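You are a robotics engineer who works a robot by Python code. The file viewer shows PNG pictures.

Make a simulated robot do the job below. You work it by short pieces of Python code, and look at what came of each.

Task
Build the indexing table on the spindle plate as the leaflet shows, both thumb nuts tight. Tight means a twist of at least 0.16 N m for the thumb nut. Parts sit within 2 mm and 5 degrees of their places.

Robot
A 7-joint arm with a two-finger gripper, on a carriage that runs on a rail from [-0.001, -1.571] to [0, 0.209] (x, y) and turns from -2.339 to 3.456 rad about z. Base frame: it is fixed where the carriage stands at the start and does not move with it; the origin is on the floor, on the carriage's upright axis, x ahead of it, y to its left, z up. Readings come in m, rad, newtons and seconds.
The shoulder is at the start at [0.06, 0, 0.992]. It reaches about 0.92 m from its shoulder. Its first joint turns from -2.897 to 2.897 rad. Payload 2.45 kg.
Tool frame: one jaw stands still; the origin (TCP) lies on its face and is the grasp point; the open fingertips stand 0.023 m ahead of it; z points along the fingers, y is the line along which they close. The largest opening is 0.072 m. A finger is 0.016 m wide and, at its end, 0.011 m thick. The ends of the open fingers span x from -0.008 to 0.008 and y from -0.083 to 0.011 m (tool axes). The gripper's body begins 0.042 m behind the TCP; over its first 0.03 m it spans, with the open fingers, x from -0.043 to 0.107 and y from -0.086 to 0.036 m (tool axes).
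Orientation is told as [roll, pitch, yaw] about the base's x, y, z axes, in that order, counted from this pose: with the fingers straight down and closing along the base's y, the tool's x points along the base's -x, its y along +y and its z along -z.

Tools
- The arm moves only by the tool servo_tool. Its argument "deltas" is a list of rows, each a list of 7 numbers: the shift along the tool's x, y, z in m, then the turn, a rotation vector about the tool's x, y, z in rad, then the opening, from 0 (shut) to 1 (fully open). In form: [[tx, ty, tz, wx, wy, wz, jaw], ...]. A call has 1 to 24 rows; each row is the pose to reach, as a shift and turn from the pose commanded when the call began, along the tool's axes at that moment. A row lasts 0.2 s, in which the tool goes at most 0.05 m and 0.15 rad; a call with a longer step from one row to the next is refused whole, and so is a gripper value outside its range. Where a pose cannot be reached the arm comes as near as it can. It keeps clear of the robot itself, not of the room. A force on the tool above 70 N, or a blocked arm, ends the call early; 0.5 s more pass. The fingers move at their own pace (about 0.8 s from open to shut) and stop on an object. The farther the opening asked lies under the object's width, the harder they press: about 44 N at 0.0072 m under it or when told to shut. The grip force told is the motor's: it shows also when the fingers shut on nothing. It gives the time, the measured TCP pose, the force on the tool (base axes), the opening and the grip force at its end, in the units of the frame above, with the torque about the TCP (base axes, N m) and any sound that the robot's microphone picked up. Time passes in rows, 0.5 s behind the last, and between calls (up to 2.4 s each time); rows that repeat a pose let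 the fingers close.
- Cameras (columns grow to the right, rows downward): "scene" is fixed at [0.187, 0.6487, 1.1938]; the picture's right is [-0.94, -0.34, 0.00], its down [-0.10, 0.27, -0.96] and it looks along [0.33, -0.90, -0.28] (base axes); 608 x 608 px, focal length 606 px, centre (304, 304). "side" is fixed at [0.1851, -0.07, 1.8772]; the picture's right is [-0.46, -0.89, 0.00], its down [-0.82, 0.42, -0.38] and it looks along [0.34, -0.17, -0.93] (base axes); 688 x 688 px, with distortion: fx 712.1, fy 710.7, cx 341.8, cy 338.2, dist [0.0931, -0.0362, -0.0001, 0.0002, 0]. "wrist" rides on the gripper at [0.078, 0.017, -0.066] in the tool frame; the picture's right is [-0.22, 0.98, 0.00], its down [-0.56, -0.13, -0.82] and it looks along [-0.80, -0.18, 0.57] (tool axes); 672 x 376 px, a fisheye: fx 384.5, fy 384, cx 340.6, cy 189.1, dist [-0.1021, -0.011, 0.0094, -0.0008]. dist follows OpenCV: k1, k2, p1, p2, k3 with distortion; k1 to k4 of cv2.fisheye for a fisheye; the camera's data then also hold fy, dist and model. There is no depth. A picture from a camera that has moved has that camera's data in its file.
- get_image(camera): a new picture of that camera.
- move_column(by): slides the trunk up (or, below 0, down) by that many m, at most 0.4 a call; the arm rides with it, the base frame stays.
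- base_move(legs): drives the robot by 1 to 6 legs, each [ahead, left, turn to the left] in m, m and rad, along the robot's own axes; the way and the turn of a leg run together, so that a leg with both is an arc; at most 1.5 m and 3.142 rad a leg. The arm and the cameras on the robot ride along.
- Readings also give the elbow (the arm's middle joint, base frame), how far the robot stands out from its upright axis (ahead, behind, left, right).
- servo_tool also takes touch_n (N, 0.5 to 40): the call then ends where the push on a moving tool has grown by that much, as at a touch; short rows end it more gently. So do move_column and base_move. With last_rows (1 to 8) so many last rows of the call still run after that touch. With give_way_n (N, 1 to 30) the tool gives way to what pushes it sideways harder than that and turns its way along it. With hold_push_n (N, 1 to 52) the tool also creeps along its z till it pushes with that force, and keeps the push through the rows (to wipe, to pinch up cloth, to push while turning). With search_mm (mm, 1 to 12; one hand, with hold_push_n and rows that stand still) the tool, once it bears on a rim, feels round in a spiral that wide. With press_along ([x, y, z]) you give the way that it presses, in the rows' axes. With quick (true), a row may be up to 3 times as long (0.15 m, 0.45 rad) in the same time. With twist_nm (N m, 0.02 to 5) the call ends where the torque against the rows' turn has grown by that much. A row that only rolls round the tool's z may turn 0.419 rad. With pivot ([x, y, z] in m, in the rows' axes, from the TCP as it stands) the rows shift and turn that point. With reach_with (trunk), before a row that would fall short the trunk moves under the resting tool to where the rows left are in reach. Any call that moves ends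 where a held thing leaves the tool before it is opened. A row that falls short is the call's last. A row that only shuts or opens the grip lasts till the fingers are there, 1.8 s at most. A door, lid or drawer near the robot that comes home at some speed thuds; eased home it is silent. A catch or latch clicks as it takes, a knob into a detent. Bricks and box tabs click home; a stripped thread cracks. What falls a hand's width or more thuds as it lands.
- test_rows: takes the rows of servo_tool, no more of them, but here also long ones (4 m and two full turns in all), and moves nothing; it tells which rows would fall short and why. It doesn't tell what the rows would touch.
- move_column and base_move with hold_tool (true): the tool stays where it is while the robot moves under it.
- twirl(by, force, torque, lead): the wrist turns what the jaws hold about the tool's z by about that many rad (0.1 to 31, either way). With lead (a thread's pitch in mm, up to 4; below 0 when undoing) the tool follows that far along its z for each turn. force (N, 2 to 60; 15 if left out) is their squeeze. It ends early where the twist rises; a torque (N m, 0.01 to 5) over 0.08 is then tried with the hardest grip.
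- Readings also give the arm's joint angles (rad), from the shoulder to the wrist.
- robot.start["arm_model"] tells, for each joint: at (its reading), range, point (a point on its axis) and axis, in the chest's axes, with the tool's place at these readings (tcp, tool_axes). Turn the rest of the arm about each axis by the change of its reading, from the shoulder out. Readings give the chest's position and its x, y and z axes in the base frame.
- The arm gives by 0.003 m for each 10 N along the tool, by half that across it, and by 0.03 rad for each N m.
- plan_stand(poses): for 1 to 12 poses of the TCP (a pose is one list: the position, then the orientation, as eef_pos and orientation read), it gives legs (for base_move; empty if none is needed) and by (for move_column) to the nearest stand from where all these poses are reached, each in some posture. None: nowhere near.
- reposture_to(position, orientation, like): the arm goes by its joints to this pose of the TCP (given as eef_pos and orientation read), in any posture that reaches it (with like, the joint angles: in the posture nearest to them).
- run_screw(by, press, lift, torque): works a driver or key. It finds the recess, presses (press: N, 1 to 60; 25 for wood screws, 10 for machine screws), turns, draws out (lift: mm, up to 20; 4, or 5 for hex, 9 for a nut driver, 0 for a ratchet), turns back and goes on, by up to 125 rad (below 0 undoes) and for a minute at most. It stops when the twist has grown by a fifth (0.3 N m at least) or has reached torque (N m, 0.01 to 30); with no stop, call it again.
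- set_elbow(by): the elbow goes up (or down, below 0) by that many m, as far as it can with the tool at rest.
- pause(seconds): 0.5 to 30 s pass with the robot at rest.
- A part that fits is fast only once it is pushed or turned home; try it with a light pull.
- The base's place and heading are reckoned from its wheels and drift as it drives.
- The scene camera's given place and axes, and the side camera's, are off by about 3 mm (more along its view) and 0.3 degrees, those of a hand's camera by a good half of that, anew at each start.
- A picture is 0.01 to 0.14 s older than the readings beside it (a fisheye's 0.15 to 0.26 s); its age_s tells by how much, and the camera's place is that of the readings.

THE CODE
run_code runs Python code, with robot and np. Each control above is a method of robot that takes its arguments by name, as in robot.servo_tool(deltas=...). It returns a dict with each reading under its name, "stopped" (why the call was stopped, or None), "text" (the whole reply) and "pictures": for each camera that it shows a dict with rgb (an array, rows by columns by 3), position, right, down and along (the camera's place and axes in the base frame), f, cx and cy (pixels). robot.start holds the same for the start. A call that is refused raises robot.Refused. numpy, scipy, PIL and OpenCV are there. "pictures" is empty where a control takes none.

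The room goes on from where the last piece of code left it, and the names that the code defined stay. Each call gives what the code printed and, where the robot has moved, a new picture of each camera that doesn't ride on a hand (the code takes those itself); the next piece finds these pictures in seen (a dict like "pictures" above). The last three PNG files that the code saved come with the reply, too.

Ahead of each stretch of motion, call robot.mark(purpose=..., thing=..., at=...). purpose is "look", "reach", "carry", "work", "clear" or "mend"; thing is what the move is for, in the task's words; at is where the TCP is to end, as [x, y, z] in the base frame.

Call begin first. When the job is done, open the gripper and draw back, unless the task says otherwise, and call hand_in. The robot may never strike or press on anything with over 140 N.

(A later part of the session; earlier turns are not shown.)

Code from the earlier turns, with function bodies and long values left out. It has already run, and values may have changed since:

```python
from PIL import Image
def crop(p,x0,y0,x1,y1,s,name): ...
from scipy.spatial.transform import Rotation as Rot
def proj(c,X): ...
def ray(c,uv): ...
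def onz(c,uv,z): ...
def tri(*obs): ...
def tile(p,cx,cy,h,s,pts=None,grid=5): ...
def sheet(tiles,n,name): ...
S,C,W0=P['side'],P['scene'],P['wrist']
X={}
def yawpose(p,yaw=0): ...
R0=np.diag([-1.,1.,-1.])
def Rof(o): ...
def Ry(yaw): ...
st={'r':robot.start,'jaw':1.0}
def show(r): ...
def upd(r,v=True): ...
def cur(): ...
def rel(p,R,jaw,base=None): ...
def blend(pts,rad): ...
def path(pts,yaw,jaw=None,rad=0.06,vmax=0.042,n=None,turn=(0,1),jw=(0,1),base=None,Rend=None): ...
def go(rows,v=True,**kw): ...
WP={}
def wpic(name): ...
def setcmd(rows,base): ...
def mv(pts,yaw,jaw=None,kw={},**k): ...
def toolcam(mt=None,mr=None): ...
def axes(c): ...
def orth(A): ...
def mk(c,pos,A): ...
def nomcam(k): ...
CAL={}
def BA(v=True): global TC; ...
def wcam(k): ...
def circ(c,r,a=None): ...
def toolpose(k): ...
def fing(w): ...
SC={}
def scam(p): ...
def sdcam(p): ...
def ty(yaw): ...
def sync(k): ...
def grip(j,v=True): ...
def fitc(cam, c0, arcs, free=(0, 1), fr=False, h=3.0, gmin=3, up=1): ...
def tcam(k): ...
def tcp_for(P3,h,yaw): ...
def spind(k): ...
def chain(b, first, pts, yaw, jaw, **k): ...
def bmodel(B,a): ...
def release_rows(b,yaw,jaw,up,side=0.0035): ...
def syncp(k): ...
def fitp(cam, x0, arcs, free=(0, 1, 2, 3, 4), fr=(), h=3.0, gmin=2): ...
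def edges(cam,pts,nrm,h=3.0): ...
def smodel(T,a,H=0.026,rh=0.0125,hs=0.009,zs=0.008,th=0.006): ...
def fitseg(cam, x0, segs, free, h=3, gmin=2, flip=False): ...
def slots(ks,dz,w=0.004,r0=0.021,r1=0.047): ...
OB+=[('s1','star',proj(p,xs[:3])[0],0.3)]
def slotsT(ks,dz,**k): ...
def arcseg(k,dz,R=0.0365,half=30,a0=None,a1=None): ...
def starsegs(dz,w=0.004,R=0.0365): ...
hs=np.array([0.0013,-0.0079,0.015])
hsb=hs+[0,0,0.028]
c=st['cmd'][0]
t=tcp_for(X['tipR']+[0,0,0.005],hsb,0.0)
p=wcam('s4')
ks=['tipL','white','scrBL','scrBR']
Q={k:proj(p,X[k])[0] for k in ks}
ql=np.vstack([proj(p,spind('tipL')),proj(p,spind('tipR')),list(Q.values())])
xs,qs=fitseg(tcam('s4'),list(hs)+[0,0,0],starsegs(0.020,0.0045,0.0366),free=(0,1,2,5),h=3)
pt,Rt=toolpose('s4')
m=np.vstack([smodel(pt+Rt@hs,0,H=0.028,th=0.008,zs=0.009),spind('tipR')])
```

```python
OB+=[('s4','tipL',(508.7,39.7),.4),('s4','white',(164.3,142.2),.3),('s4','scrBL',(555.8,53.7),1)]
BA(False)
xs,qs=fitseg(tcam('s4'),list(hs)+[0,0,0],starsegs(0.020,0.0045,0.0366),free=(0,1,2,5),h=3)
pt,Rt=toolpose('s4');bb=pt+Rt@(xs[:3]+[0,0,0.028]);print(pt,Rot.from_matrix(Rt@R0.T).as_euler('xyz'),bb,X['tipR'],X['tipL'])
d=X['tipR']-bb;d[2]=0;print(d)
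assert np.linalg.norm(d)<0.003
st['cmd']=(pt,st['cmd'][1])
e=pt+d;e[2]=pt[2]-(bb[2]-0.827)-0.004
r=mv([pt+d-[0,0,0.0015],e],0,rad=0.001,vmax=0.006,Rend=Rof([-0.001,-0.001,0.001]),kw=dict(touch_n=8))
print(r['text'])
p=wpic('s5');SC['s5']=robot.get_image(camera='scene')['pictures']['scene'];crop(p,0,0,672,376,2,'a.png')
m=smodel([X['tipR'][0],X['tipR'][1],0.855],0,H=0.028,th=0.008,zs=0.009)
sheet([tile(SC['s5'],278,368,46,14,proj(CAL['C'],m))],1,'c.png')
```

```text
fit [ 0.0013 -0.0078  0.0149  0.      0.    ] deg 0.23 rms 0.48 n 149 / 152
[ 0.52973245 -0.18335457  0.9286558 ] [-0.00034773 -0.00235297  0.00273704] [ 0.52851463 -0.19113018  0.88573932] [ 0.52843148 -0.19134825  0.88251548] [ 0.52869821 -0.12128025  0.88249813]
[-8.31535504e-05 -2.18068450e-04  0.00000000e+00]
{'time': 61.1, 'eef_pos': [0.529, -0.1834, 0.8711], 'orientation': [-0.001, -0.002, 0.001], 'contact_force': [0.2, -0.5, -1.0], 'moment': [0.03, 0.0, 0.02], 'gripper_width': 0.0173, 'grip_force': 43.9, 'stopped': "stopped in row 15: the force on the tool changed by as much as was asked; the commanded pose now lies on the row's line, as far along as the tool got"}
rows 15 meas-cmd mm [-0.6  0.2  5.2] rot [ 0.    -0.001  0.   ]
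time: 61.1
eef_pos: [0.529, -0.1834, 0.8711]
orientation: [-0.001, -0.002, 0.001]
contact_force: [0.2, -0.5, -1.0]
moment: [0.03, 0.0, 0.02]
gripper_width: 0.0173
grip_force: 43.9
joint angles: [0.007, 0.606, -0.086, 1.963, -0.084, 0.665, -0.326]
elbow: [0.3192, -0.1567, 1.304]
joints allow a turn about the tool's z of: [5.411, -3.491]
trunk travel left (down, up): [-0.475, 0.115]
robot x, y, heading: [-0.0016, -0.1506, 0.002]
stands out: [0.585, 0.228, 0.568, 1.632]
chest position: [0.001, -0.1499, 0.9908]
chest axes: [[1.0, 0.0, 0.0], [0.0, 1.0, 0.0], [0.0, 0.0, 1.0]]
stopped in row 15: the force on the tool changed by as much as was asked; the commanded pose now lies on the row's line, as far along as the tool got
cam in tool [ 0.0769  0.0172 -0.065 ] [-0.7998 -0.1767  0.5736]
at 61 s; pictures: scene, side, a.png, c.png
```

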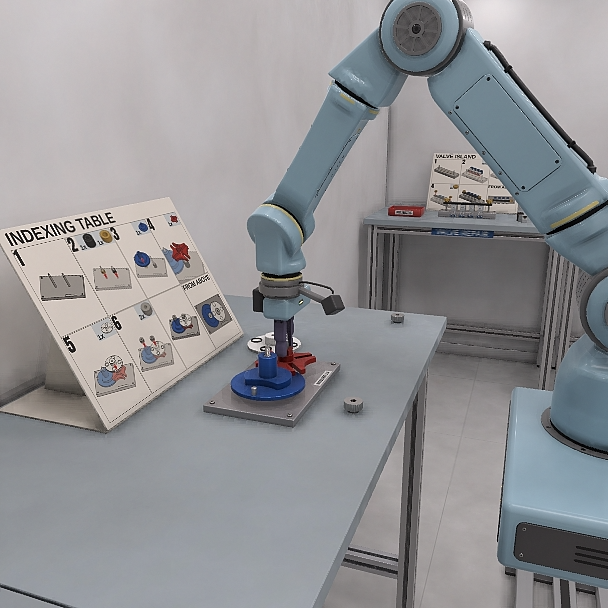

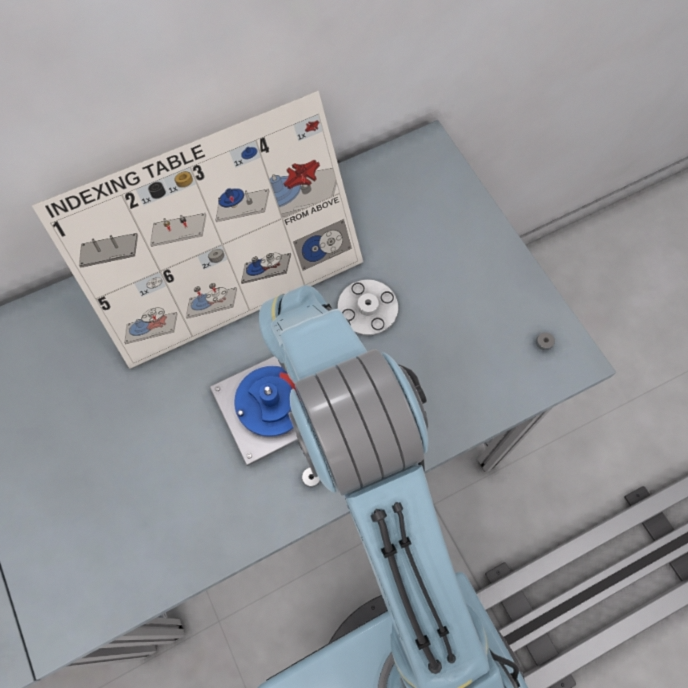

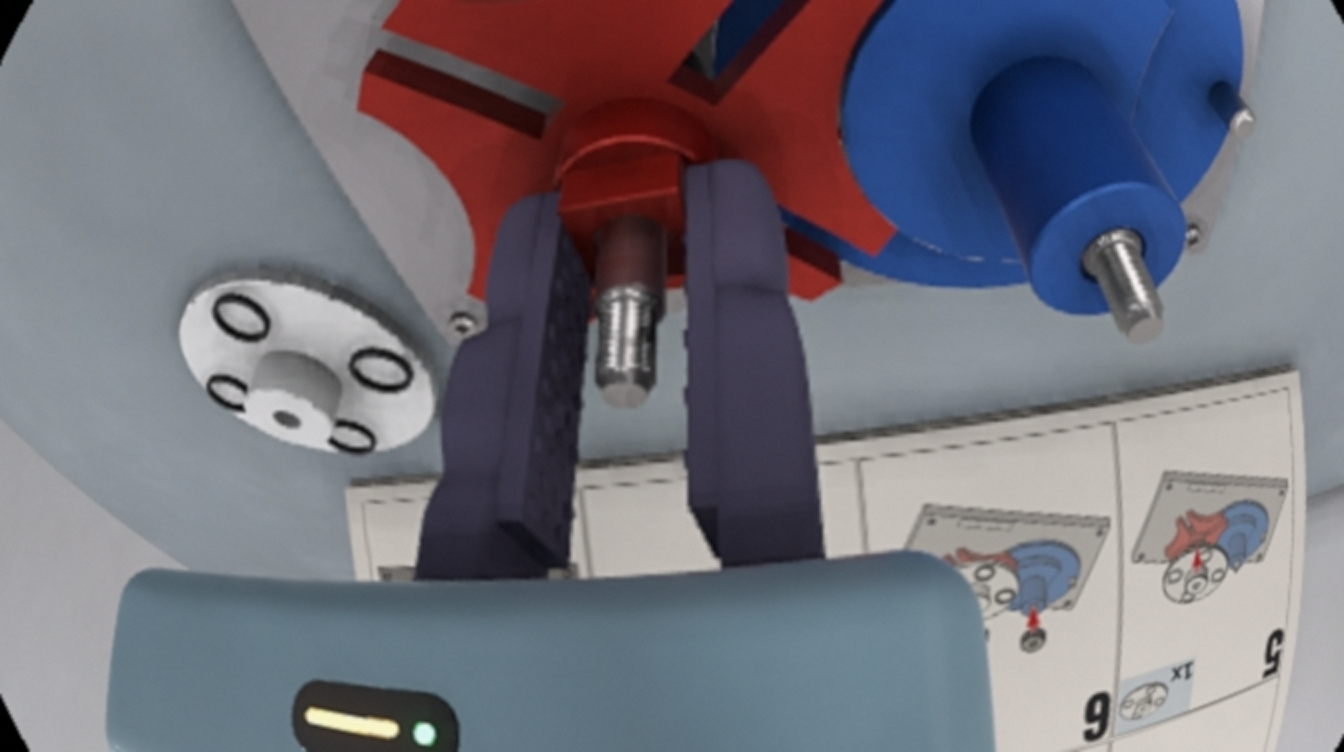

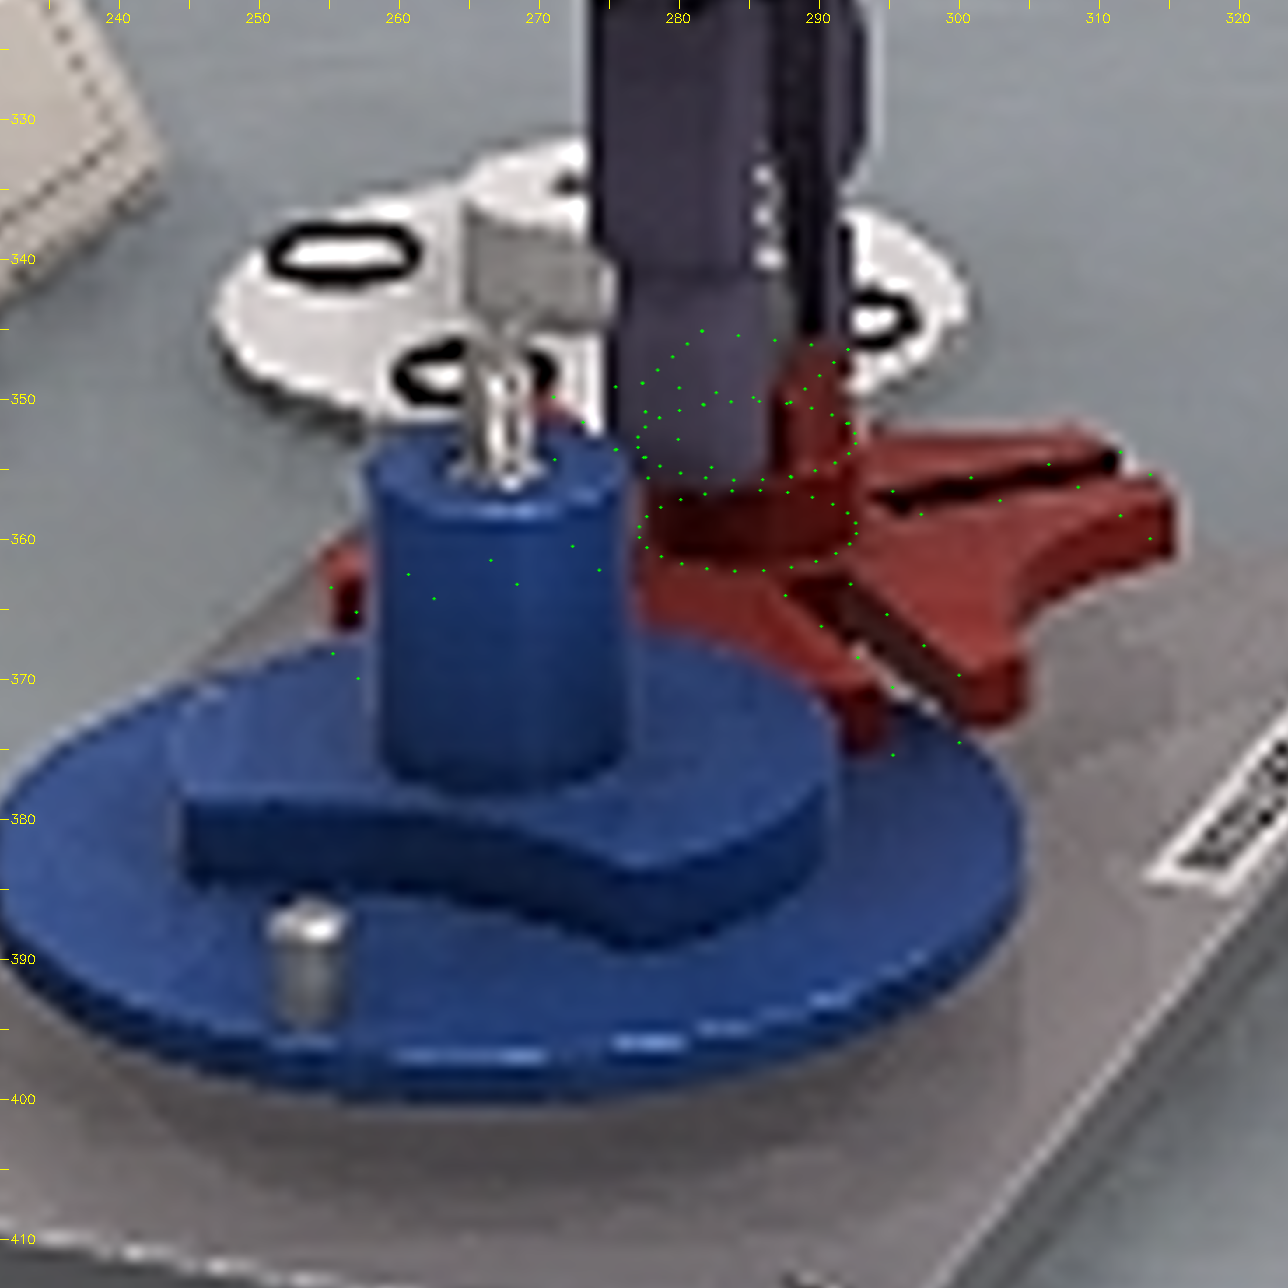

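```python
OB+=[('s5','tipR',(312.5,197.2),.6),('s5','tipL',(572,162.5),.8),('s5','white',(143,209),.6)]
BA(False)
S0=sdcam(S)
E=onz(S0,[(357.5,288.1),(386.6,296.8),(377.2,323.3),(348.0,314.4)],0.805);print(E,E.mean(0),X['white'])
an=[np.degrees(np.arctan2(*(e_-E.mean(0))[[1,0]]))%90 for e_ in E];print(an,np.linalg.norm(E-E.mean(0),axis=1))
aW=np.radians(np.mean(an))
def wmodel(T,a,H=0.0155,rh=0.017,rr=0.0335,rd=0.048):
    pts=[circ([0,0,0],rh),circ([0,0,-H],rh)[::2],circ([0,0,-H],rd)]+[circ([rr*np.cos(a+k*np.pi/2),rr*np.sin(a+k*np.pi/2),-H],0.0095)[::3] for k in range(4)]
    return np.array(T)+np.vstack(pts)
m=wmodel(X['white'],aW);p=wcam('s5');p4=wcam('s4')
sheet([tile(p,153,180,70,5,proj(p,m),grid=10),tile(p4,175,122,70,5,proj(p4,m),grid=10),tile(S0,367,306,35,10,proj(S0,m)),tile(scam(C),274,341,35,10,proj(CAL['C'],m))],2,'a.png')
```

```text
[[ 0.64504743 -0.33477924  0.805     ]
 [ 0.60840487 -0.3701676   0.805     ]
 [ 0.57326509 -0.33337569  0.805     ]
 [ 0.60956123 -0.29833727  0.805     ]] [ 0.60906966 -0.33416495  0.805     ] [ 0.60842665 -0.33416612  0.82053943]
[np.float64(89.02181194930012), np.float64(88.94216026795799), np.float64(88.73719986322382), np.float64(89.21391656205869)] [0.03598302 0.03600878 0.03581326 0.03583105]
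at 61 s; pictures: a.png
```

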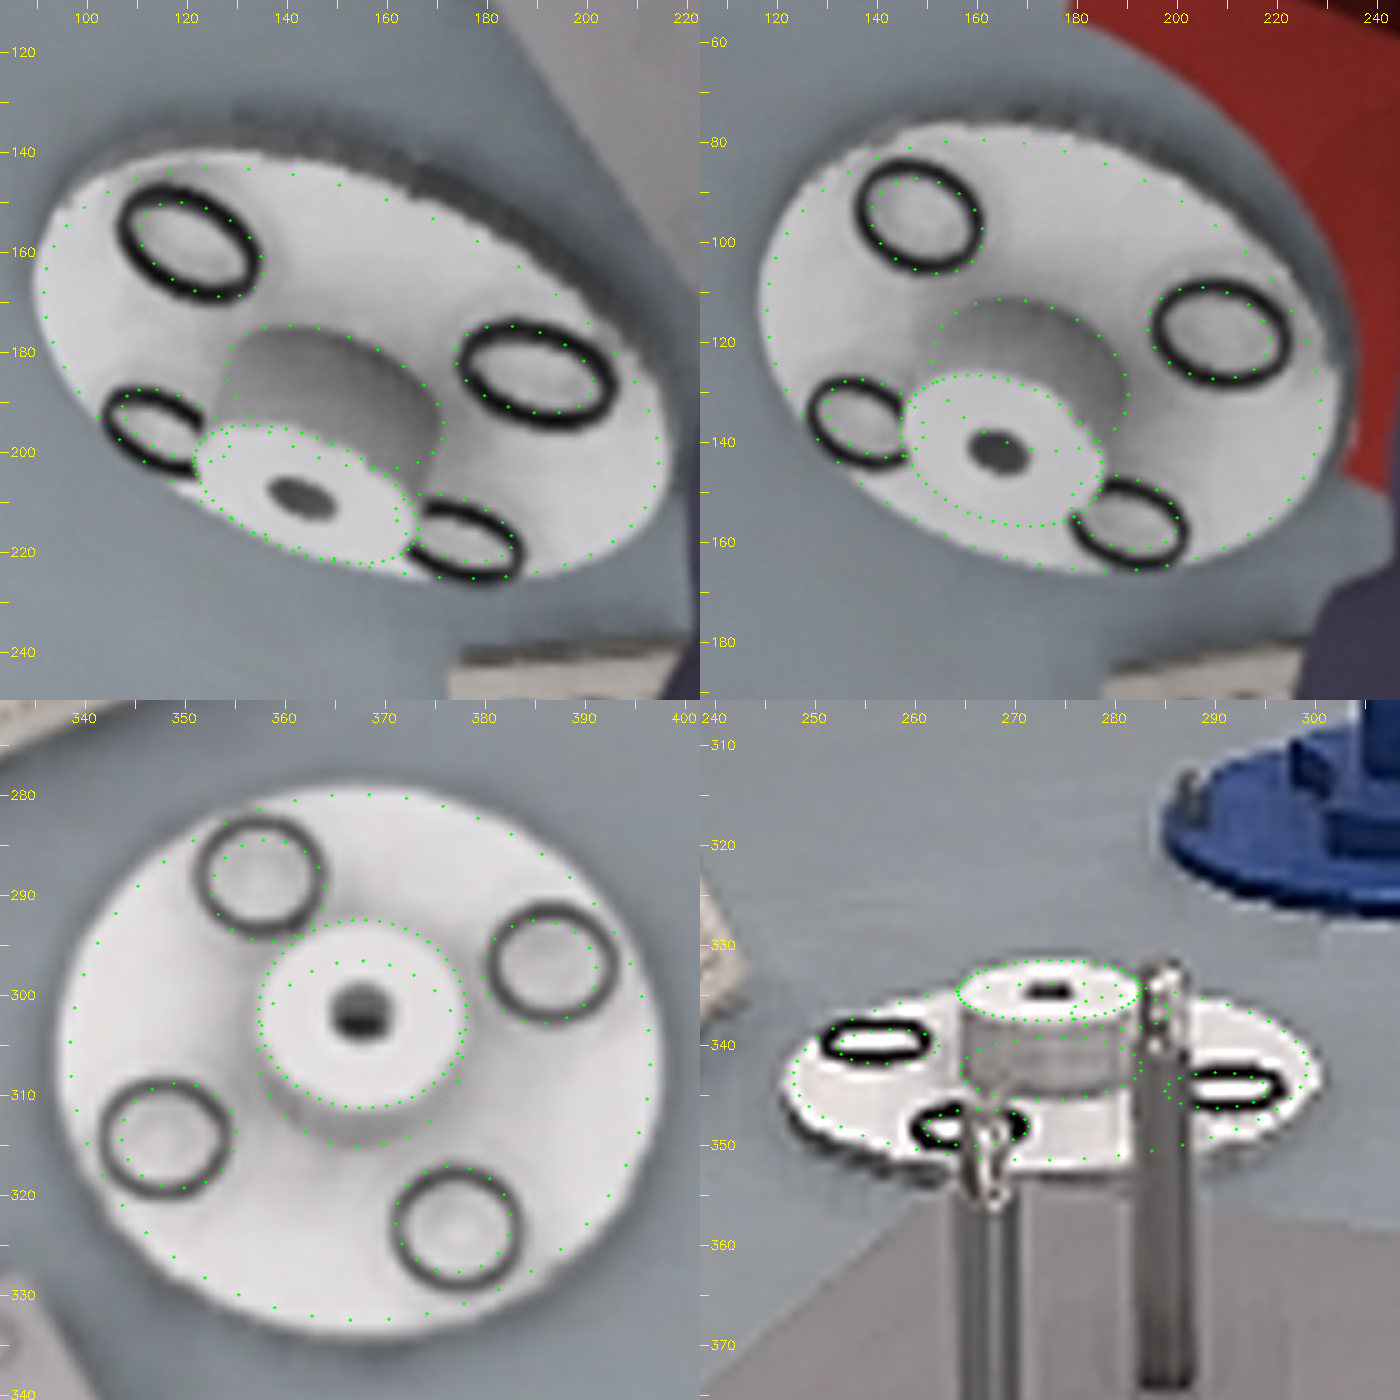

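```python
pt,Rt=toolpose('s5');b=(pt,st['cmd'][1]);print(pt)
robot.mark(purpose='clear',thing='red star wheel',at=list(pt+[0,0.003,0.06]))
rows=[rel(pt-[0,0,0.0008],b[1],0.42,b)]
r=go(rows);setcmd(rows,b)
b=st['cmd'];yww=-0.016
g=X['white']+0.0185*ty(yww);g[2]=0.8325
hov=g+Ry(yww)@[0.02,0.002,-0.04]
rows,s=release_rows(b,0,0.42,[0.012,0.03,0.05])
rows=chain(b,rows[1:],[s+[0.003,-0.008,0.078],(0.583,-0.295,0.925),hov],yww,0.7,rad=[0.025,0.05],vmax=0.034,Rend=Rof([-0.001,-0.001,yww]))
print(len(rows),np.linalg.norm(np.diff(np.array(rows)[:,:3],axis=0),axis=1).round(3),robot.test_rows(deltas=rows)['text'])
robot.mark(purpose='reach',thing='white table',at=list(g))
go(rows);setcmd(rows,b);print(st['cmd'][0])
p=wpic('t1');SC['t1']=robot.get_image(camera='scene')['pictures']['scene']
p=wcam('t1')
Image.fromarray(tile(p,312,100,170,4,proj(p,wmodel(X['white'],aW,H=0.016,rr=0.036,rd=0.05)),grid=20)[270:1200]).save('a.png')
m=smodel([X['tipR'][0],X['tipR'][1],0.855],0,H=0.028,th=0.008,zs=0.009)
sheet([tile(SC['t1'],278,368,46,14,proj(CAL['C'],m))],1,'c.png')
```

```text
[ 0.52957009 -0.18357869  0.87076022]
{'time': 61.6, 'eef_pos': [0.529, -0.1831, 0.8711], 'orientation': [0.001, -0.002, 0.001], 'contact_force': [-0.2, 1.3, 2.8], 'moment': [-0.02, 0.04, 0.02], 'gripper_width': 0.0302, 'grip_force': 0.1, 'stopped': None}
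14 [0.002 0.01  0.018 0.02  0.016 0.019 0.027 0.031 0.031 0.027 0.02  0.012
 0.004] every row is in reach
{'time': 64.7, 'eef_pos': [0.5891, -0.313, 0.8728], 'orientation': [0.003, 0.001, -0.01], 'contact_force': [0.6, -0.5, 0.3], 'moment': [-0.01, 0.03, 0.01], 'gripper_width': 0.05, 'grip_force': 0.1, 'stopped': None}
[ 0.58875719 -0.31334875  0.8725    ]
cam in tool [ 0.0761  0.0159 -0.0659] [-0.7993 -0.1766  0.5744]
at 65 s; pictures: scene, side, a.png, c.png
```

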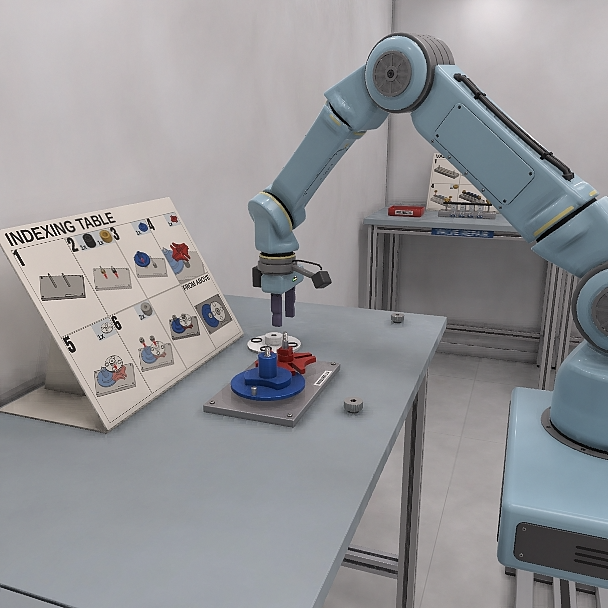

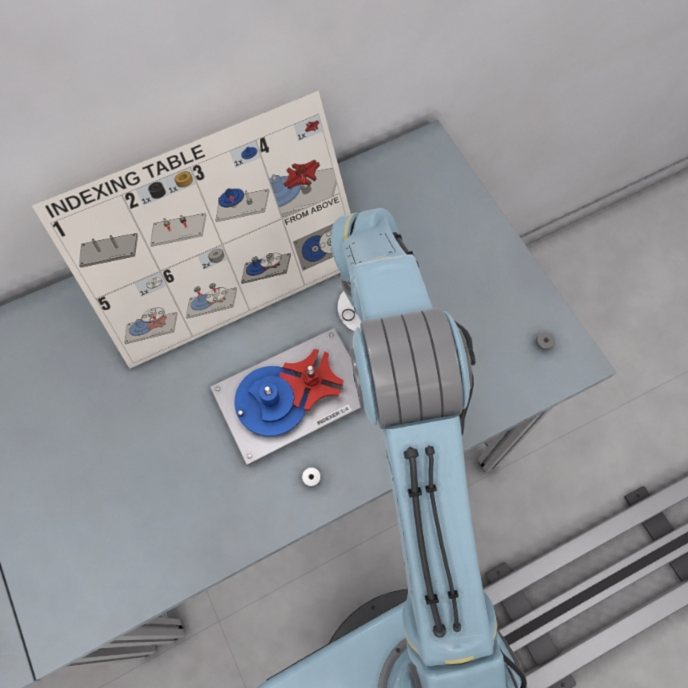

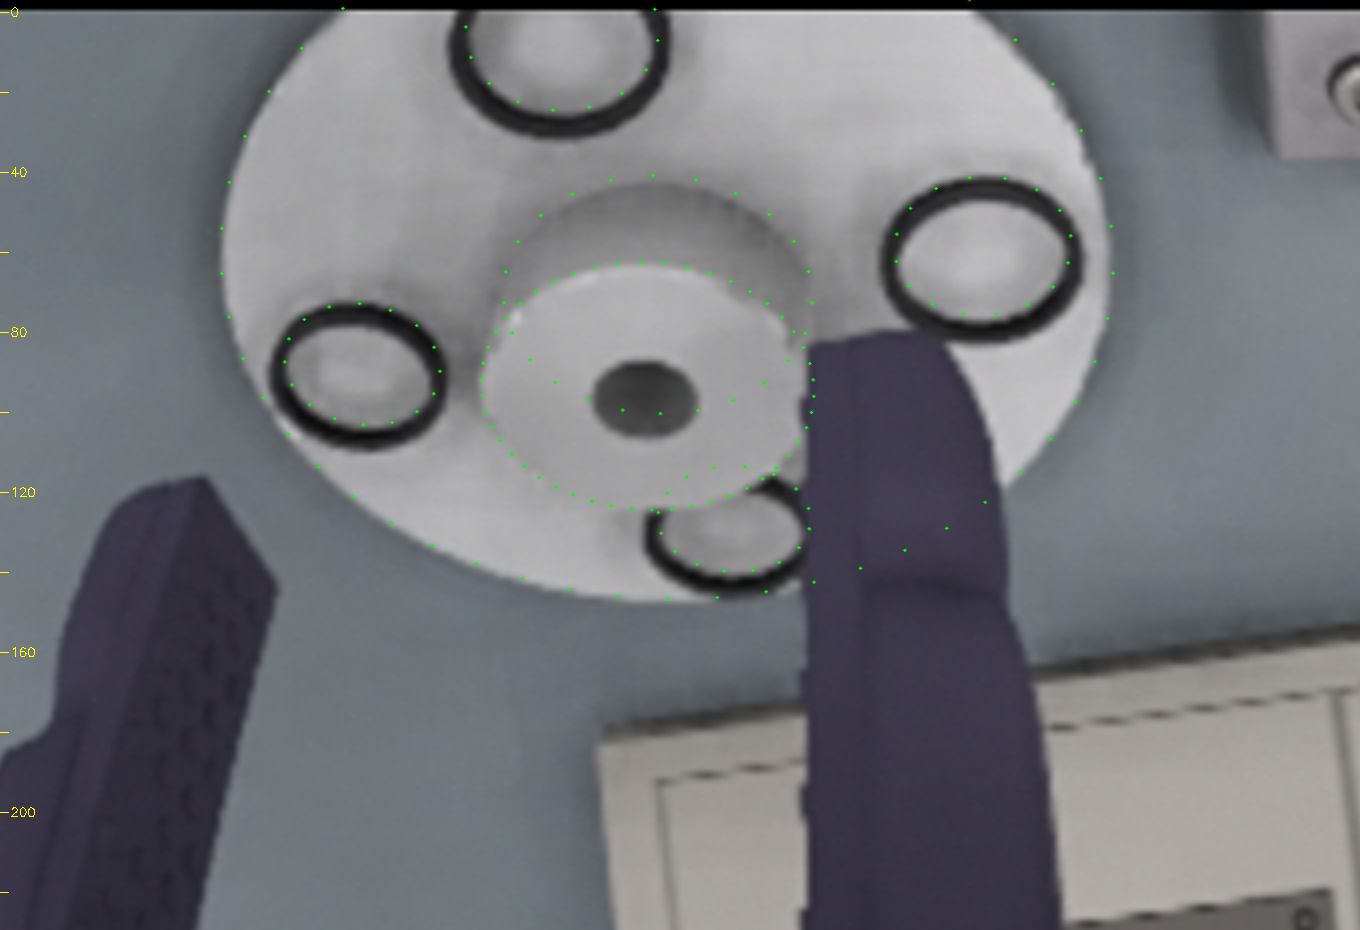

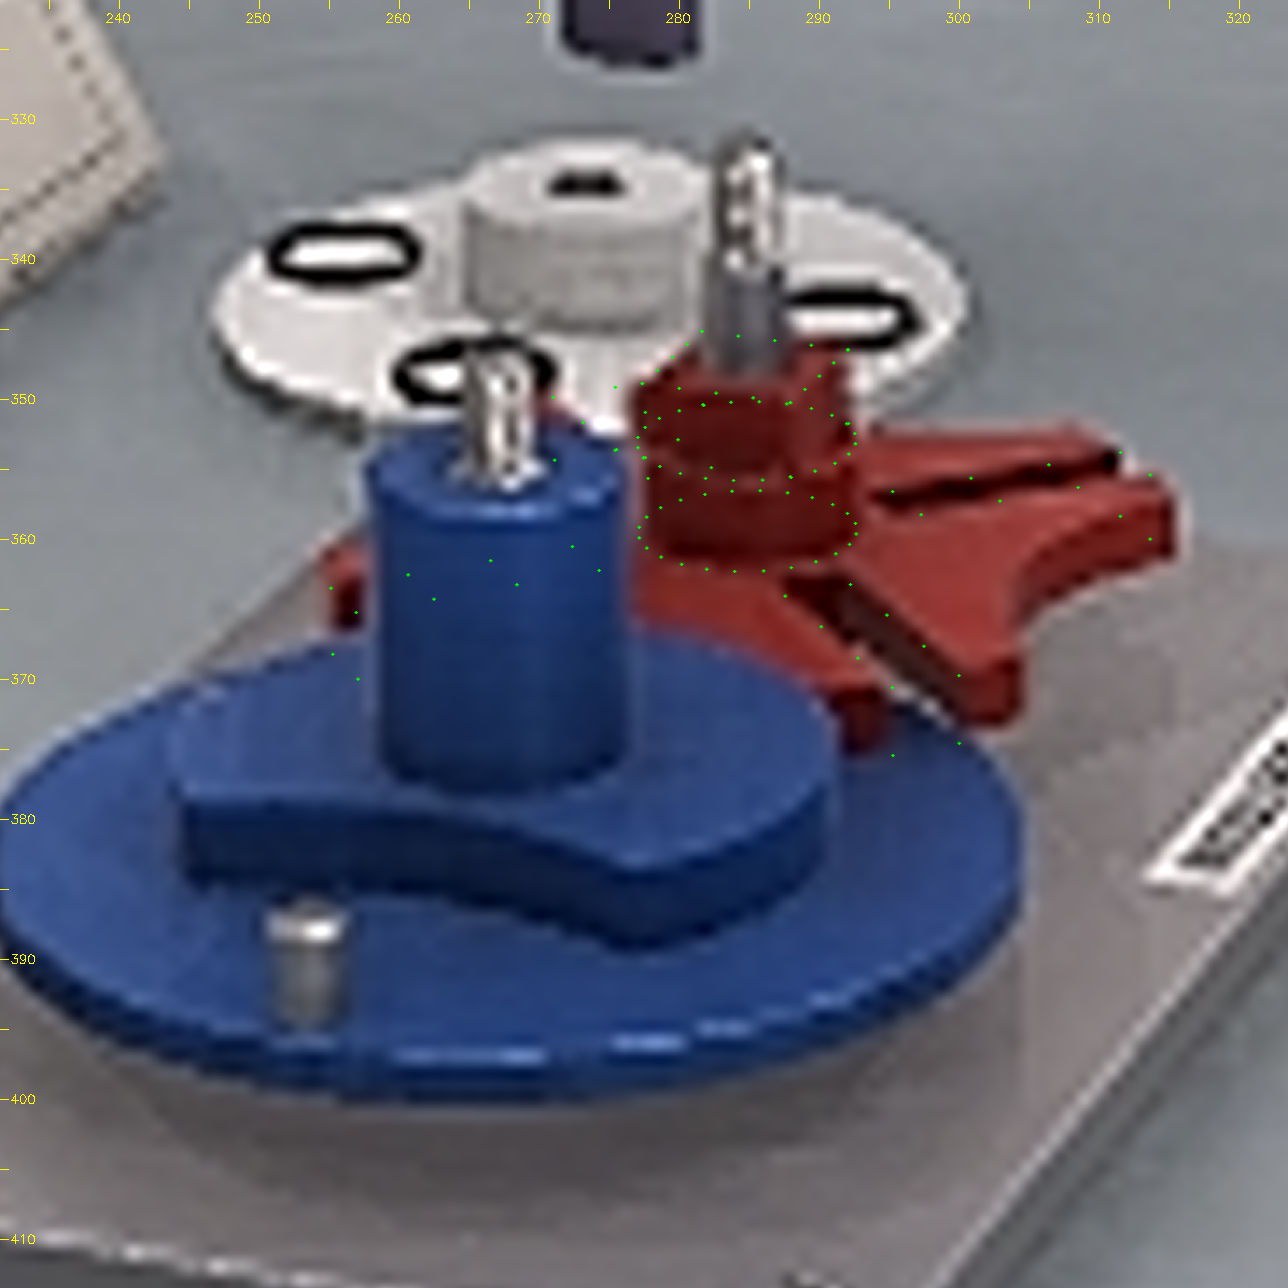

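```python
p=wcam('t1');c1,q1=fitc(p,X['white'],[(0,.0054,0,356)],fr=True)
OB+=[('t1','white',proj(p,c1)[0],0.3)]
BA(False);print(X['white'])
sd=sdcam(seen['side'])
xs_,_=fitseg(sd,list(X['tipR'][:2])+[0.855,0,0,0],slots([0,1,2,3],-0.02,w=0.0045),free=(0,1,5),h=1.5)
syncp('t1')
g=X['white']+0.0182*ty(yww);g[2]=0.8325
robot.mark(purpose='reach',thing='white table',at=list(g))
mv([g+[0,0,0.022],g],yww,jaw=0.62,rad=0.015,vmax=0.014,Rend=st['cmd'][1])
wpic('t2')
r=grip(0.3)
p=wpic('t3')
zt=toolpose('t2')[0][2]-X['white'][2];print('top below tcp',zt)
Image.fromarray(np.vstack([tile(WP['t2'],312,100,170,4,grid=20)[270:1000],tile(p,312,100,170,4,grid=20)[270:1000]])).save('a.png')
```

```text
fit [ 0.6093 -0.3346  0.8205] r [0.0054] rms 0.15 n 90 / 90
[ 0.60862853 -0.33407943  0.82061748]
fit [ 0.5285 -0.1915  0.855   0.      0.    ] deg -0.19 rms 0.19 n 96 / 96
{'time': 66.2, 'eef_pos': [0.6092, -0.3147, 0.8335], 'orientation': [0.004, 0.004, -0.015], 'contact_force': [-0.8, -0.5, 0.7], 'moment': [-0.03, -0.02, 0.01], 'gripper_width': 0.0444, 'grip_force': 0.2, 'stopped': None}
rows 6 meas-cmd mm [0.3 1.2 1. ] rot [0.0051 0.0049 0.001 ]
cam in tool [ 0.0788  0.0161 -0.0642] [-0.799  -0.1783  0.5743]
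{'time': 67.0, 'eef_pos': [0.6092, -0.3148, 0.8336], 'orientation': [0.002, 0.004, -0.015], 'contact_force': [-0.7, -0.1, 0.2], 'moment': [-0.04, 0.01, 0.0], 'gripper_width': 0.0332, 'grip_force': 43.6, 'stopped': None}
cam in tool [ 0.0788  0.016  -0.0643] [-0.7992 -0.1775  0.5743]
top below tcp 0.012191050557286531
at 67 s; pictures: scene, side, a.png
```

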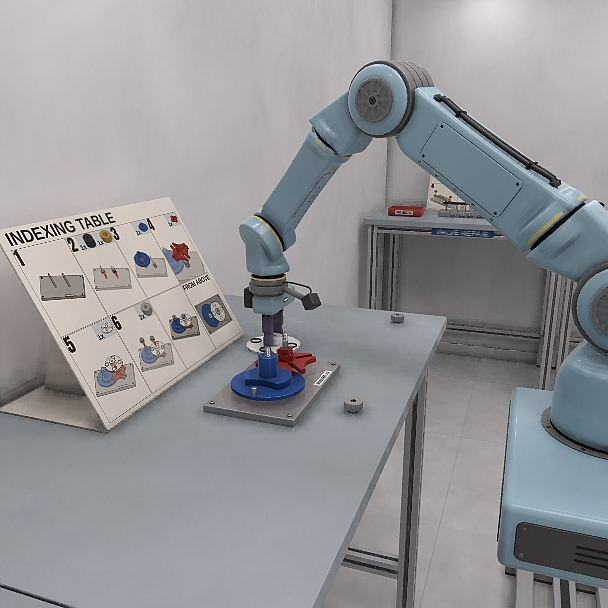

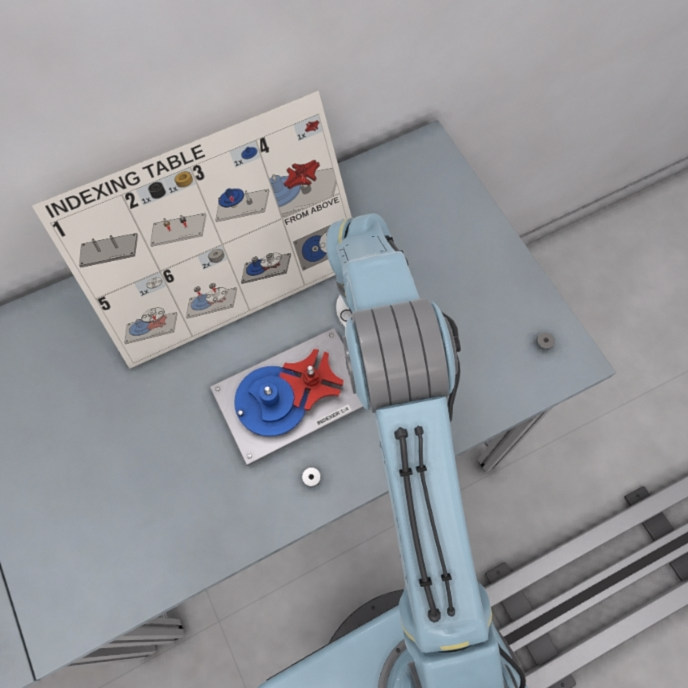

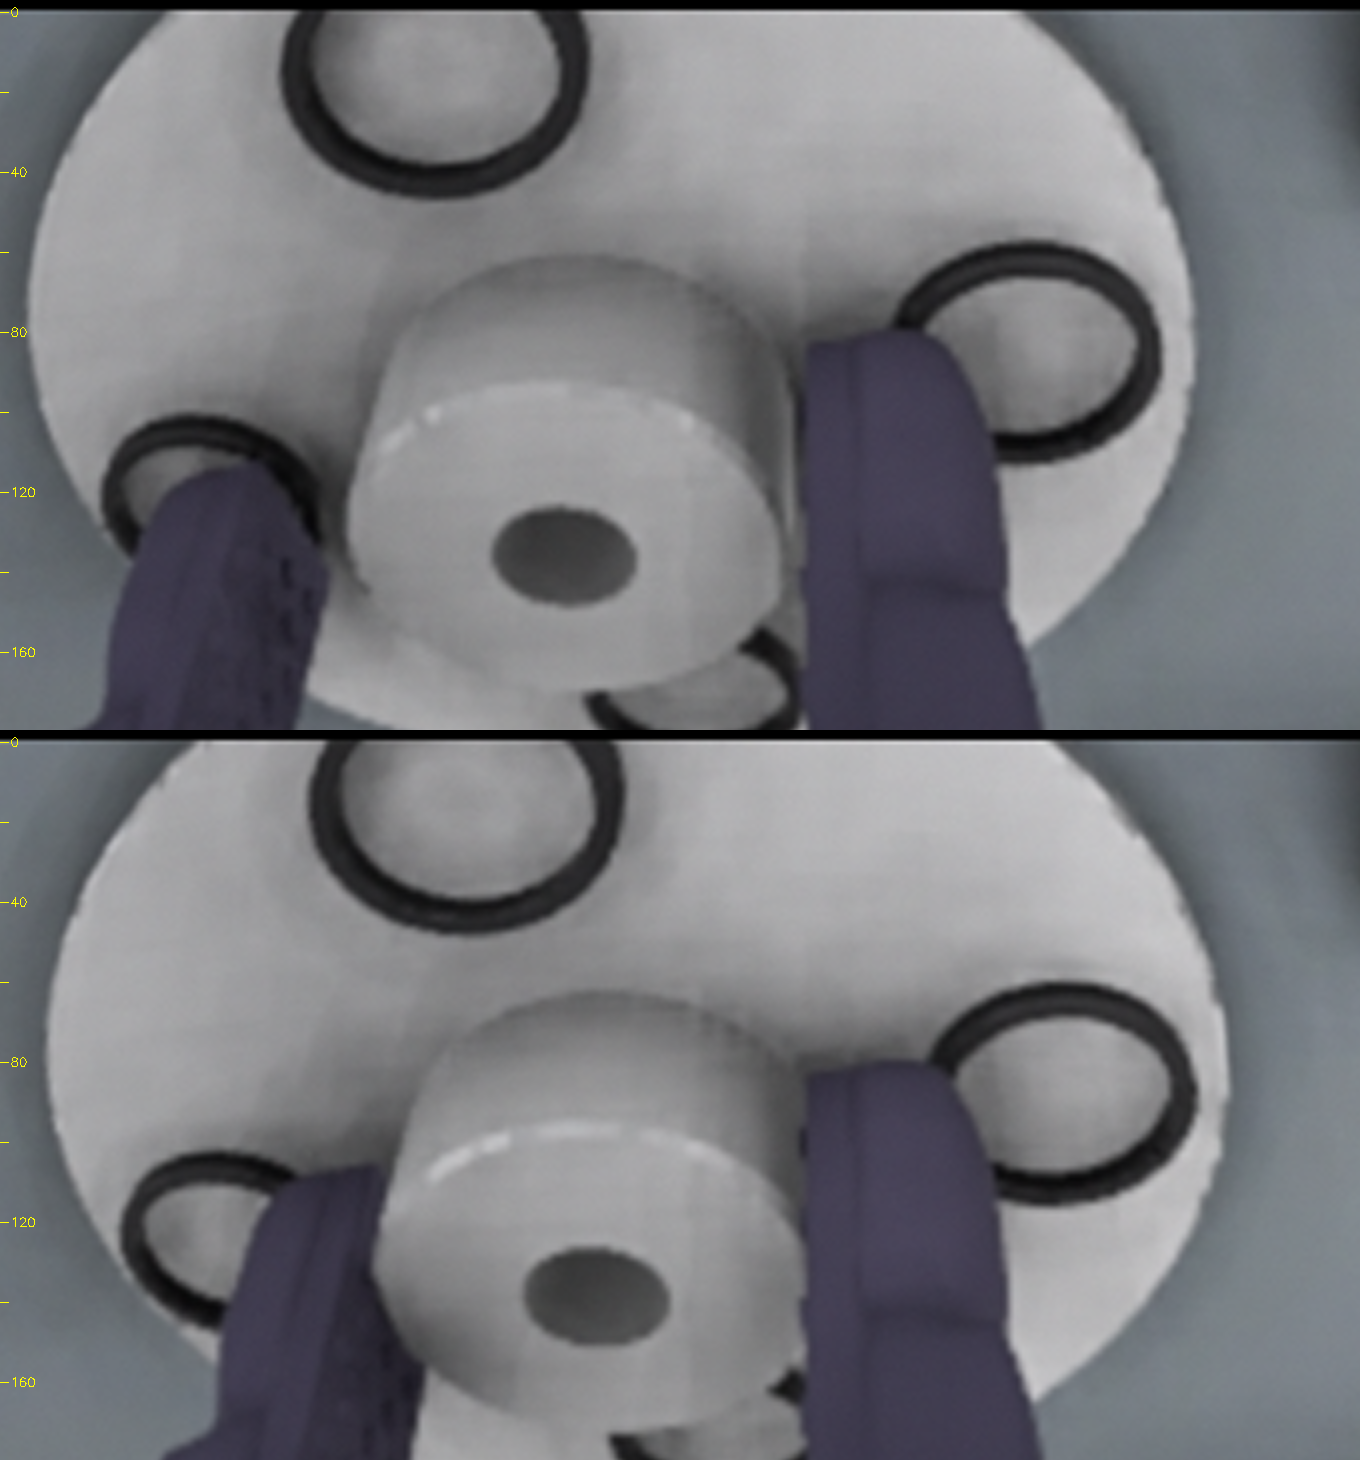

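```python
def ringc(k,dz,r,a0,a1,rr=0.036):
    a=k*np.pi/2;return circ([rr*np.cos(a),rr*np.sin(a),dz],r,np.radians(np.linspace(a0,a1,int((a1-a0)/8))))
def wsegs(dz=0.0138,ro=0.0113,H=0.0155):
    return [circ([0,0,0],0.0054),circ([0,0,H],0.05,np.radians(np.linspace(55,120,20))),circ([0,0,H],0.05,np.radians(np.linspace(-100,-45,20))),
      ringc(1,dz,ro,60,190),ringc(0,dz,ro,100,270),ringc(3,dz,ro,190,280)]
for dz in(0.013,0.014):
  for ro in (0.011,0.0115):
    for H in (0.015,0.016):
      print(dz,ro,H,end=' ');xw,qw=fitseg(tcam('t3'),[-0.001,-0.0165,0.012,0,0,0],wsegs(dz,ro,H),free=(0,1,2,5),h=3)
xw,qw=fitseg(tcam('t3'),[-0.001,-0.0165,0.012,0,0,0],wsegs(0.0135,0.011,0.015),free=(0,1,2,5),h=3)
Image.fromarray(tile(WP['t3'],312,100,170,4,qw,grid=20)[270:1000]).save('a.png')
```

```text
0.013 0.011 0.015 fit [-0.0008 -0.0158  0.0115  0.      0.    ] deg 0.22 rms 0.84 n 128 / 136
0.013 0.011 0.016 fit [-0.0005 -0.0158  0.0112  0.      0.    ] deg 0.37 rms 0.67 n 131 / 136
0.013 0.0115 0.015 fit [-0.0014 -0.0161  0.0119  0.      0.    ] deg -0.69 rms 0.77 n 116 / 136
0.013 0.0115 0.016 fit [-0.0007 -0.0159  0.0112  0.      0.    ] deg -0.85 rms 0.71 n 114 / 136
0.014 0.011 0.015 fit [-0.0008 -0.0158  0.011   0.      0.    ] deg 0.26 rms 0.8 n 127 / 136
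0.014 0.011 0.016 fit [-0.0006 -0.0158  0.0109  0.      0.    ] deg 0.36 rms 0.48 n 129 / 136
0.014 0.0115 0.015 fit [-0.0011 -0.016   0.0116  0.      0.    ] deg 0.75 rms 0.79 n 119 / 136
0.014 0.0115 0.016 fit [-0.0006 -0.0159  0.0111  0.      0.    ] deg 0.6 rms 0.67 n 128 / 136
fit [-0.0007 -0.0158  0.0112  0.      0.    ] deg 0.41 rms 0.74 n 129 / 136
at 67 s; pictures: a.png
```

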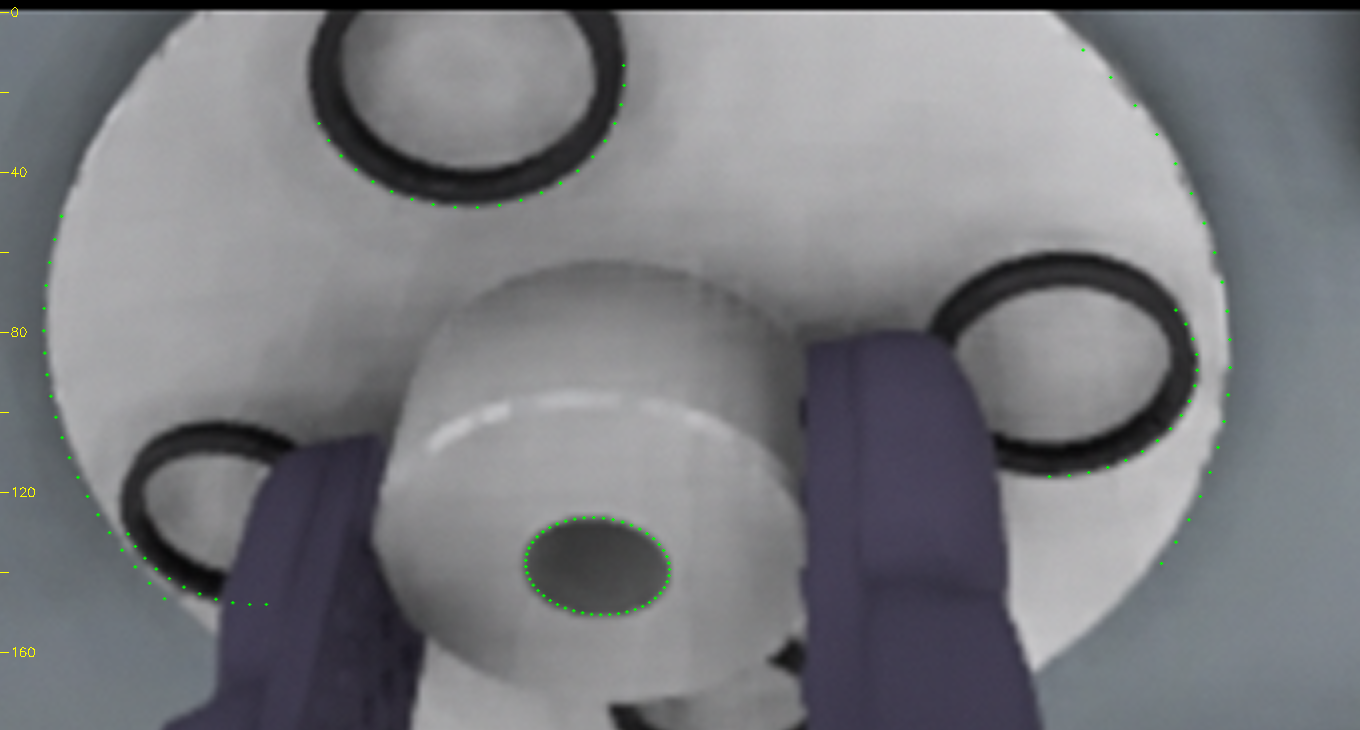

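```python
hw=np.array([-0.0008,-0.0158,0.0113]);hwb=hw+[0,0,0.0215]
st['cmd']=(toolpose('t2')[0],st['cmd'][1]);c=st['cmd'][0]
t=tcp_for(X['tipR']+[0,0,0.006],hwb,0.002)
robot.mark(purpose='carry',thing='white table',at=[float(t[0]),float(t[1]),0.879])
mv([c+[-0.003,0.005,0.108],t+[0.008,-0.015,0.034],t+[0,0,0.02],t],0,rad=[0.07,0.025,0.01],vmax=0.034,turn=(0.1,0.9),Rend=Rof([0.0,0.002,0.002]))
p=wpic('t4');SC['t4']=robot.get_image(camera='scene')['pictures']['scene']
crop(p,0,0,672,376,2,'a.png')
p=wcam('t4');ks=['tipL','scrBL']
Q={k:proj(p,X[k])[0] for k in ks}
for k in ks: print(k,Q[k].round(1))
ql=np.vstack([proj(p,spind('tipL')),proj(p,spind('tipR')),list(Q.values())])
sheet([tile(p,Q[k][0],Q[k][1],20,12,ql) for k in ks],2,'b.png')
xw,qw=fitseg(tcam('t4'),list(hw)+[0,0,0.005],wsegs(0.014,0.011,0.016),free=(0,1,2,5),h=3)
pt,Rt=toolpose('t4');print(pt,pt+Rt@hwb,X['tipR'])
m=np.vstack([wmodel(pt+Rt@hw,0,H=0.016,rr=0.036,rd=0.05),circ(pt+Rt@hwb,0.05),spind('tipR')])
sheet([tile(SC['t4'],283,330,42,14,proj(CAL['C'],m))],1,'c.png')
```

```text
{'time': 69.9, 'eef_pos': [0.5259, -0.1752, 0.9218], 'orientation': [0.002, 0.0, 0.002], 'contact_force': [0.3, -0.2, -0.6], 'moment': [0.02, 0.02, -0.02], 'gripper_width': 0.0332, 'grip_force': 44.2, 'stopped': None}
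rows 12 meas-cmd mm [-1.7  0.1  0.3] rot [ 0.002 -0.002 -0.   ]
cam in tool [ 0.0766  0.0169 -0.0657] [-0.8001 -0.1788  0.5724]
tipL [494.7  57.5]
scrBL [549.7  63.6]
fit [-0.0006 -0.0156  0.0109  0.      0.    ] deg 0.38 rms 0.5 n 127 / 136
[ 0.52664625 -0.17551725  0.92191989] [ 0.52749003 -0.19124357  0.8890856 ] [ 0.52843624 -0.19112041  0.88266755]
at 70 s; pictures: scene, side, a.png, b.png, c.png
```

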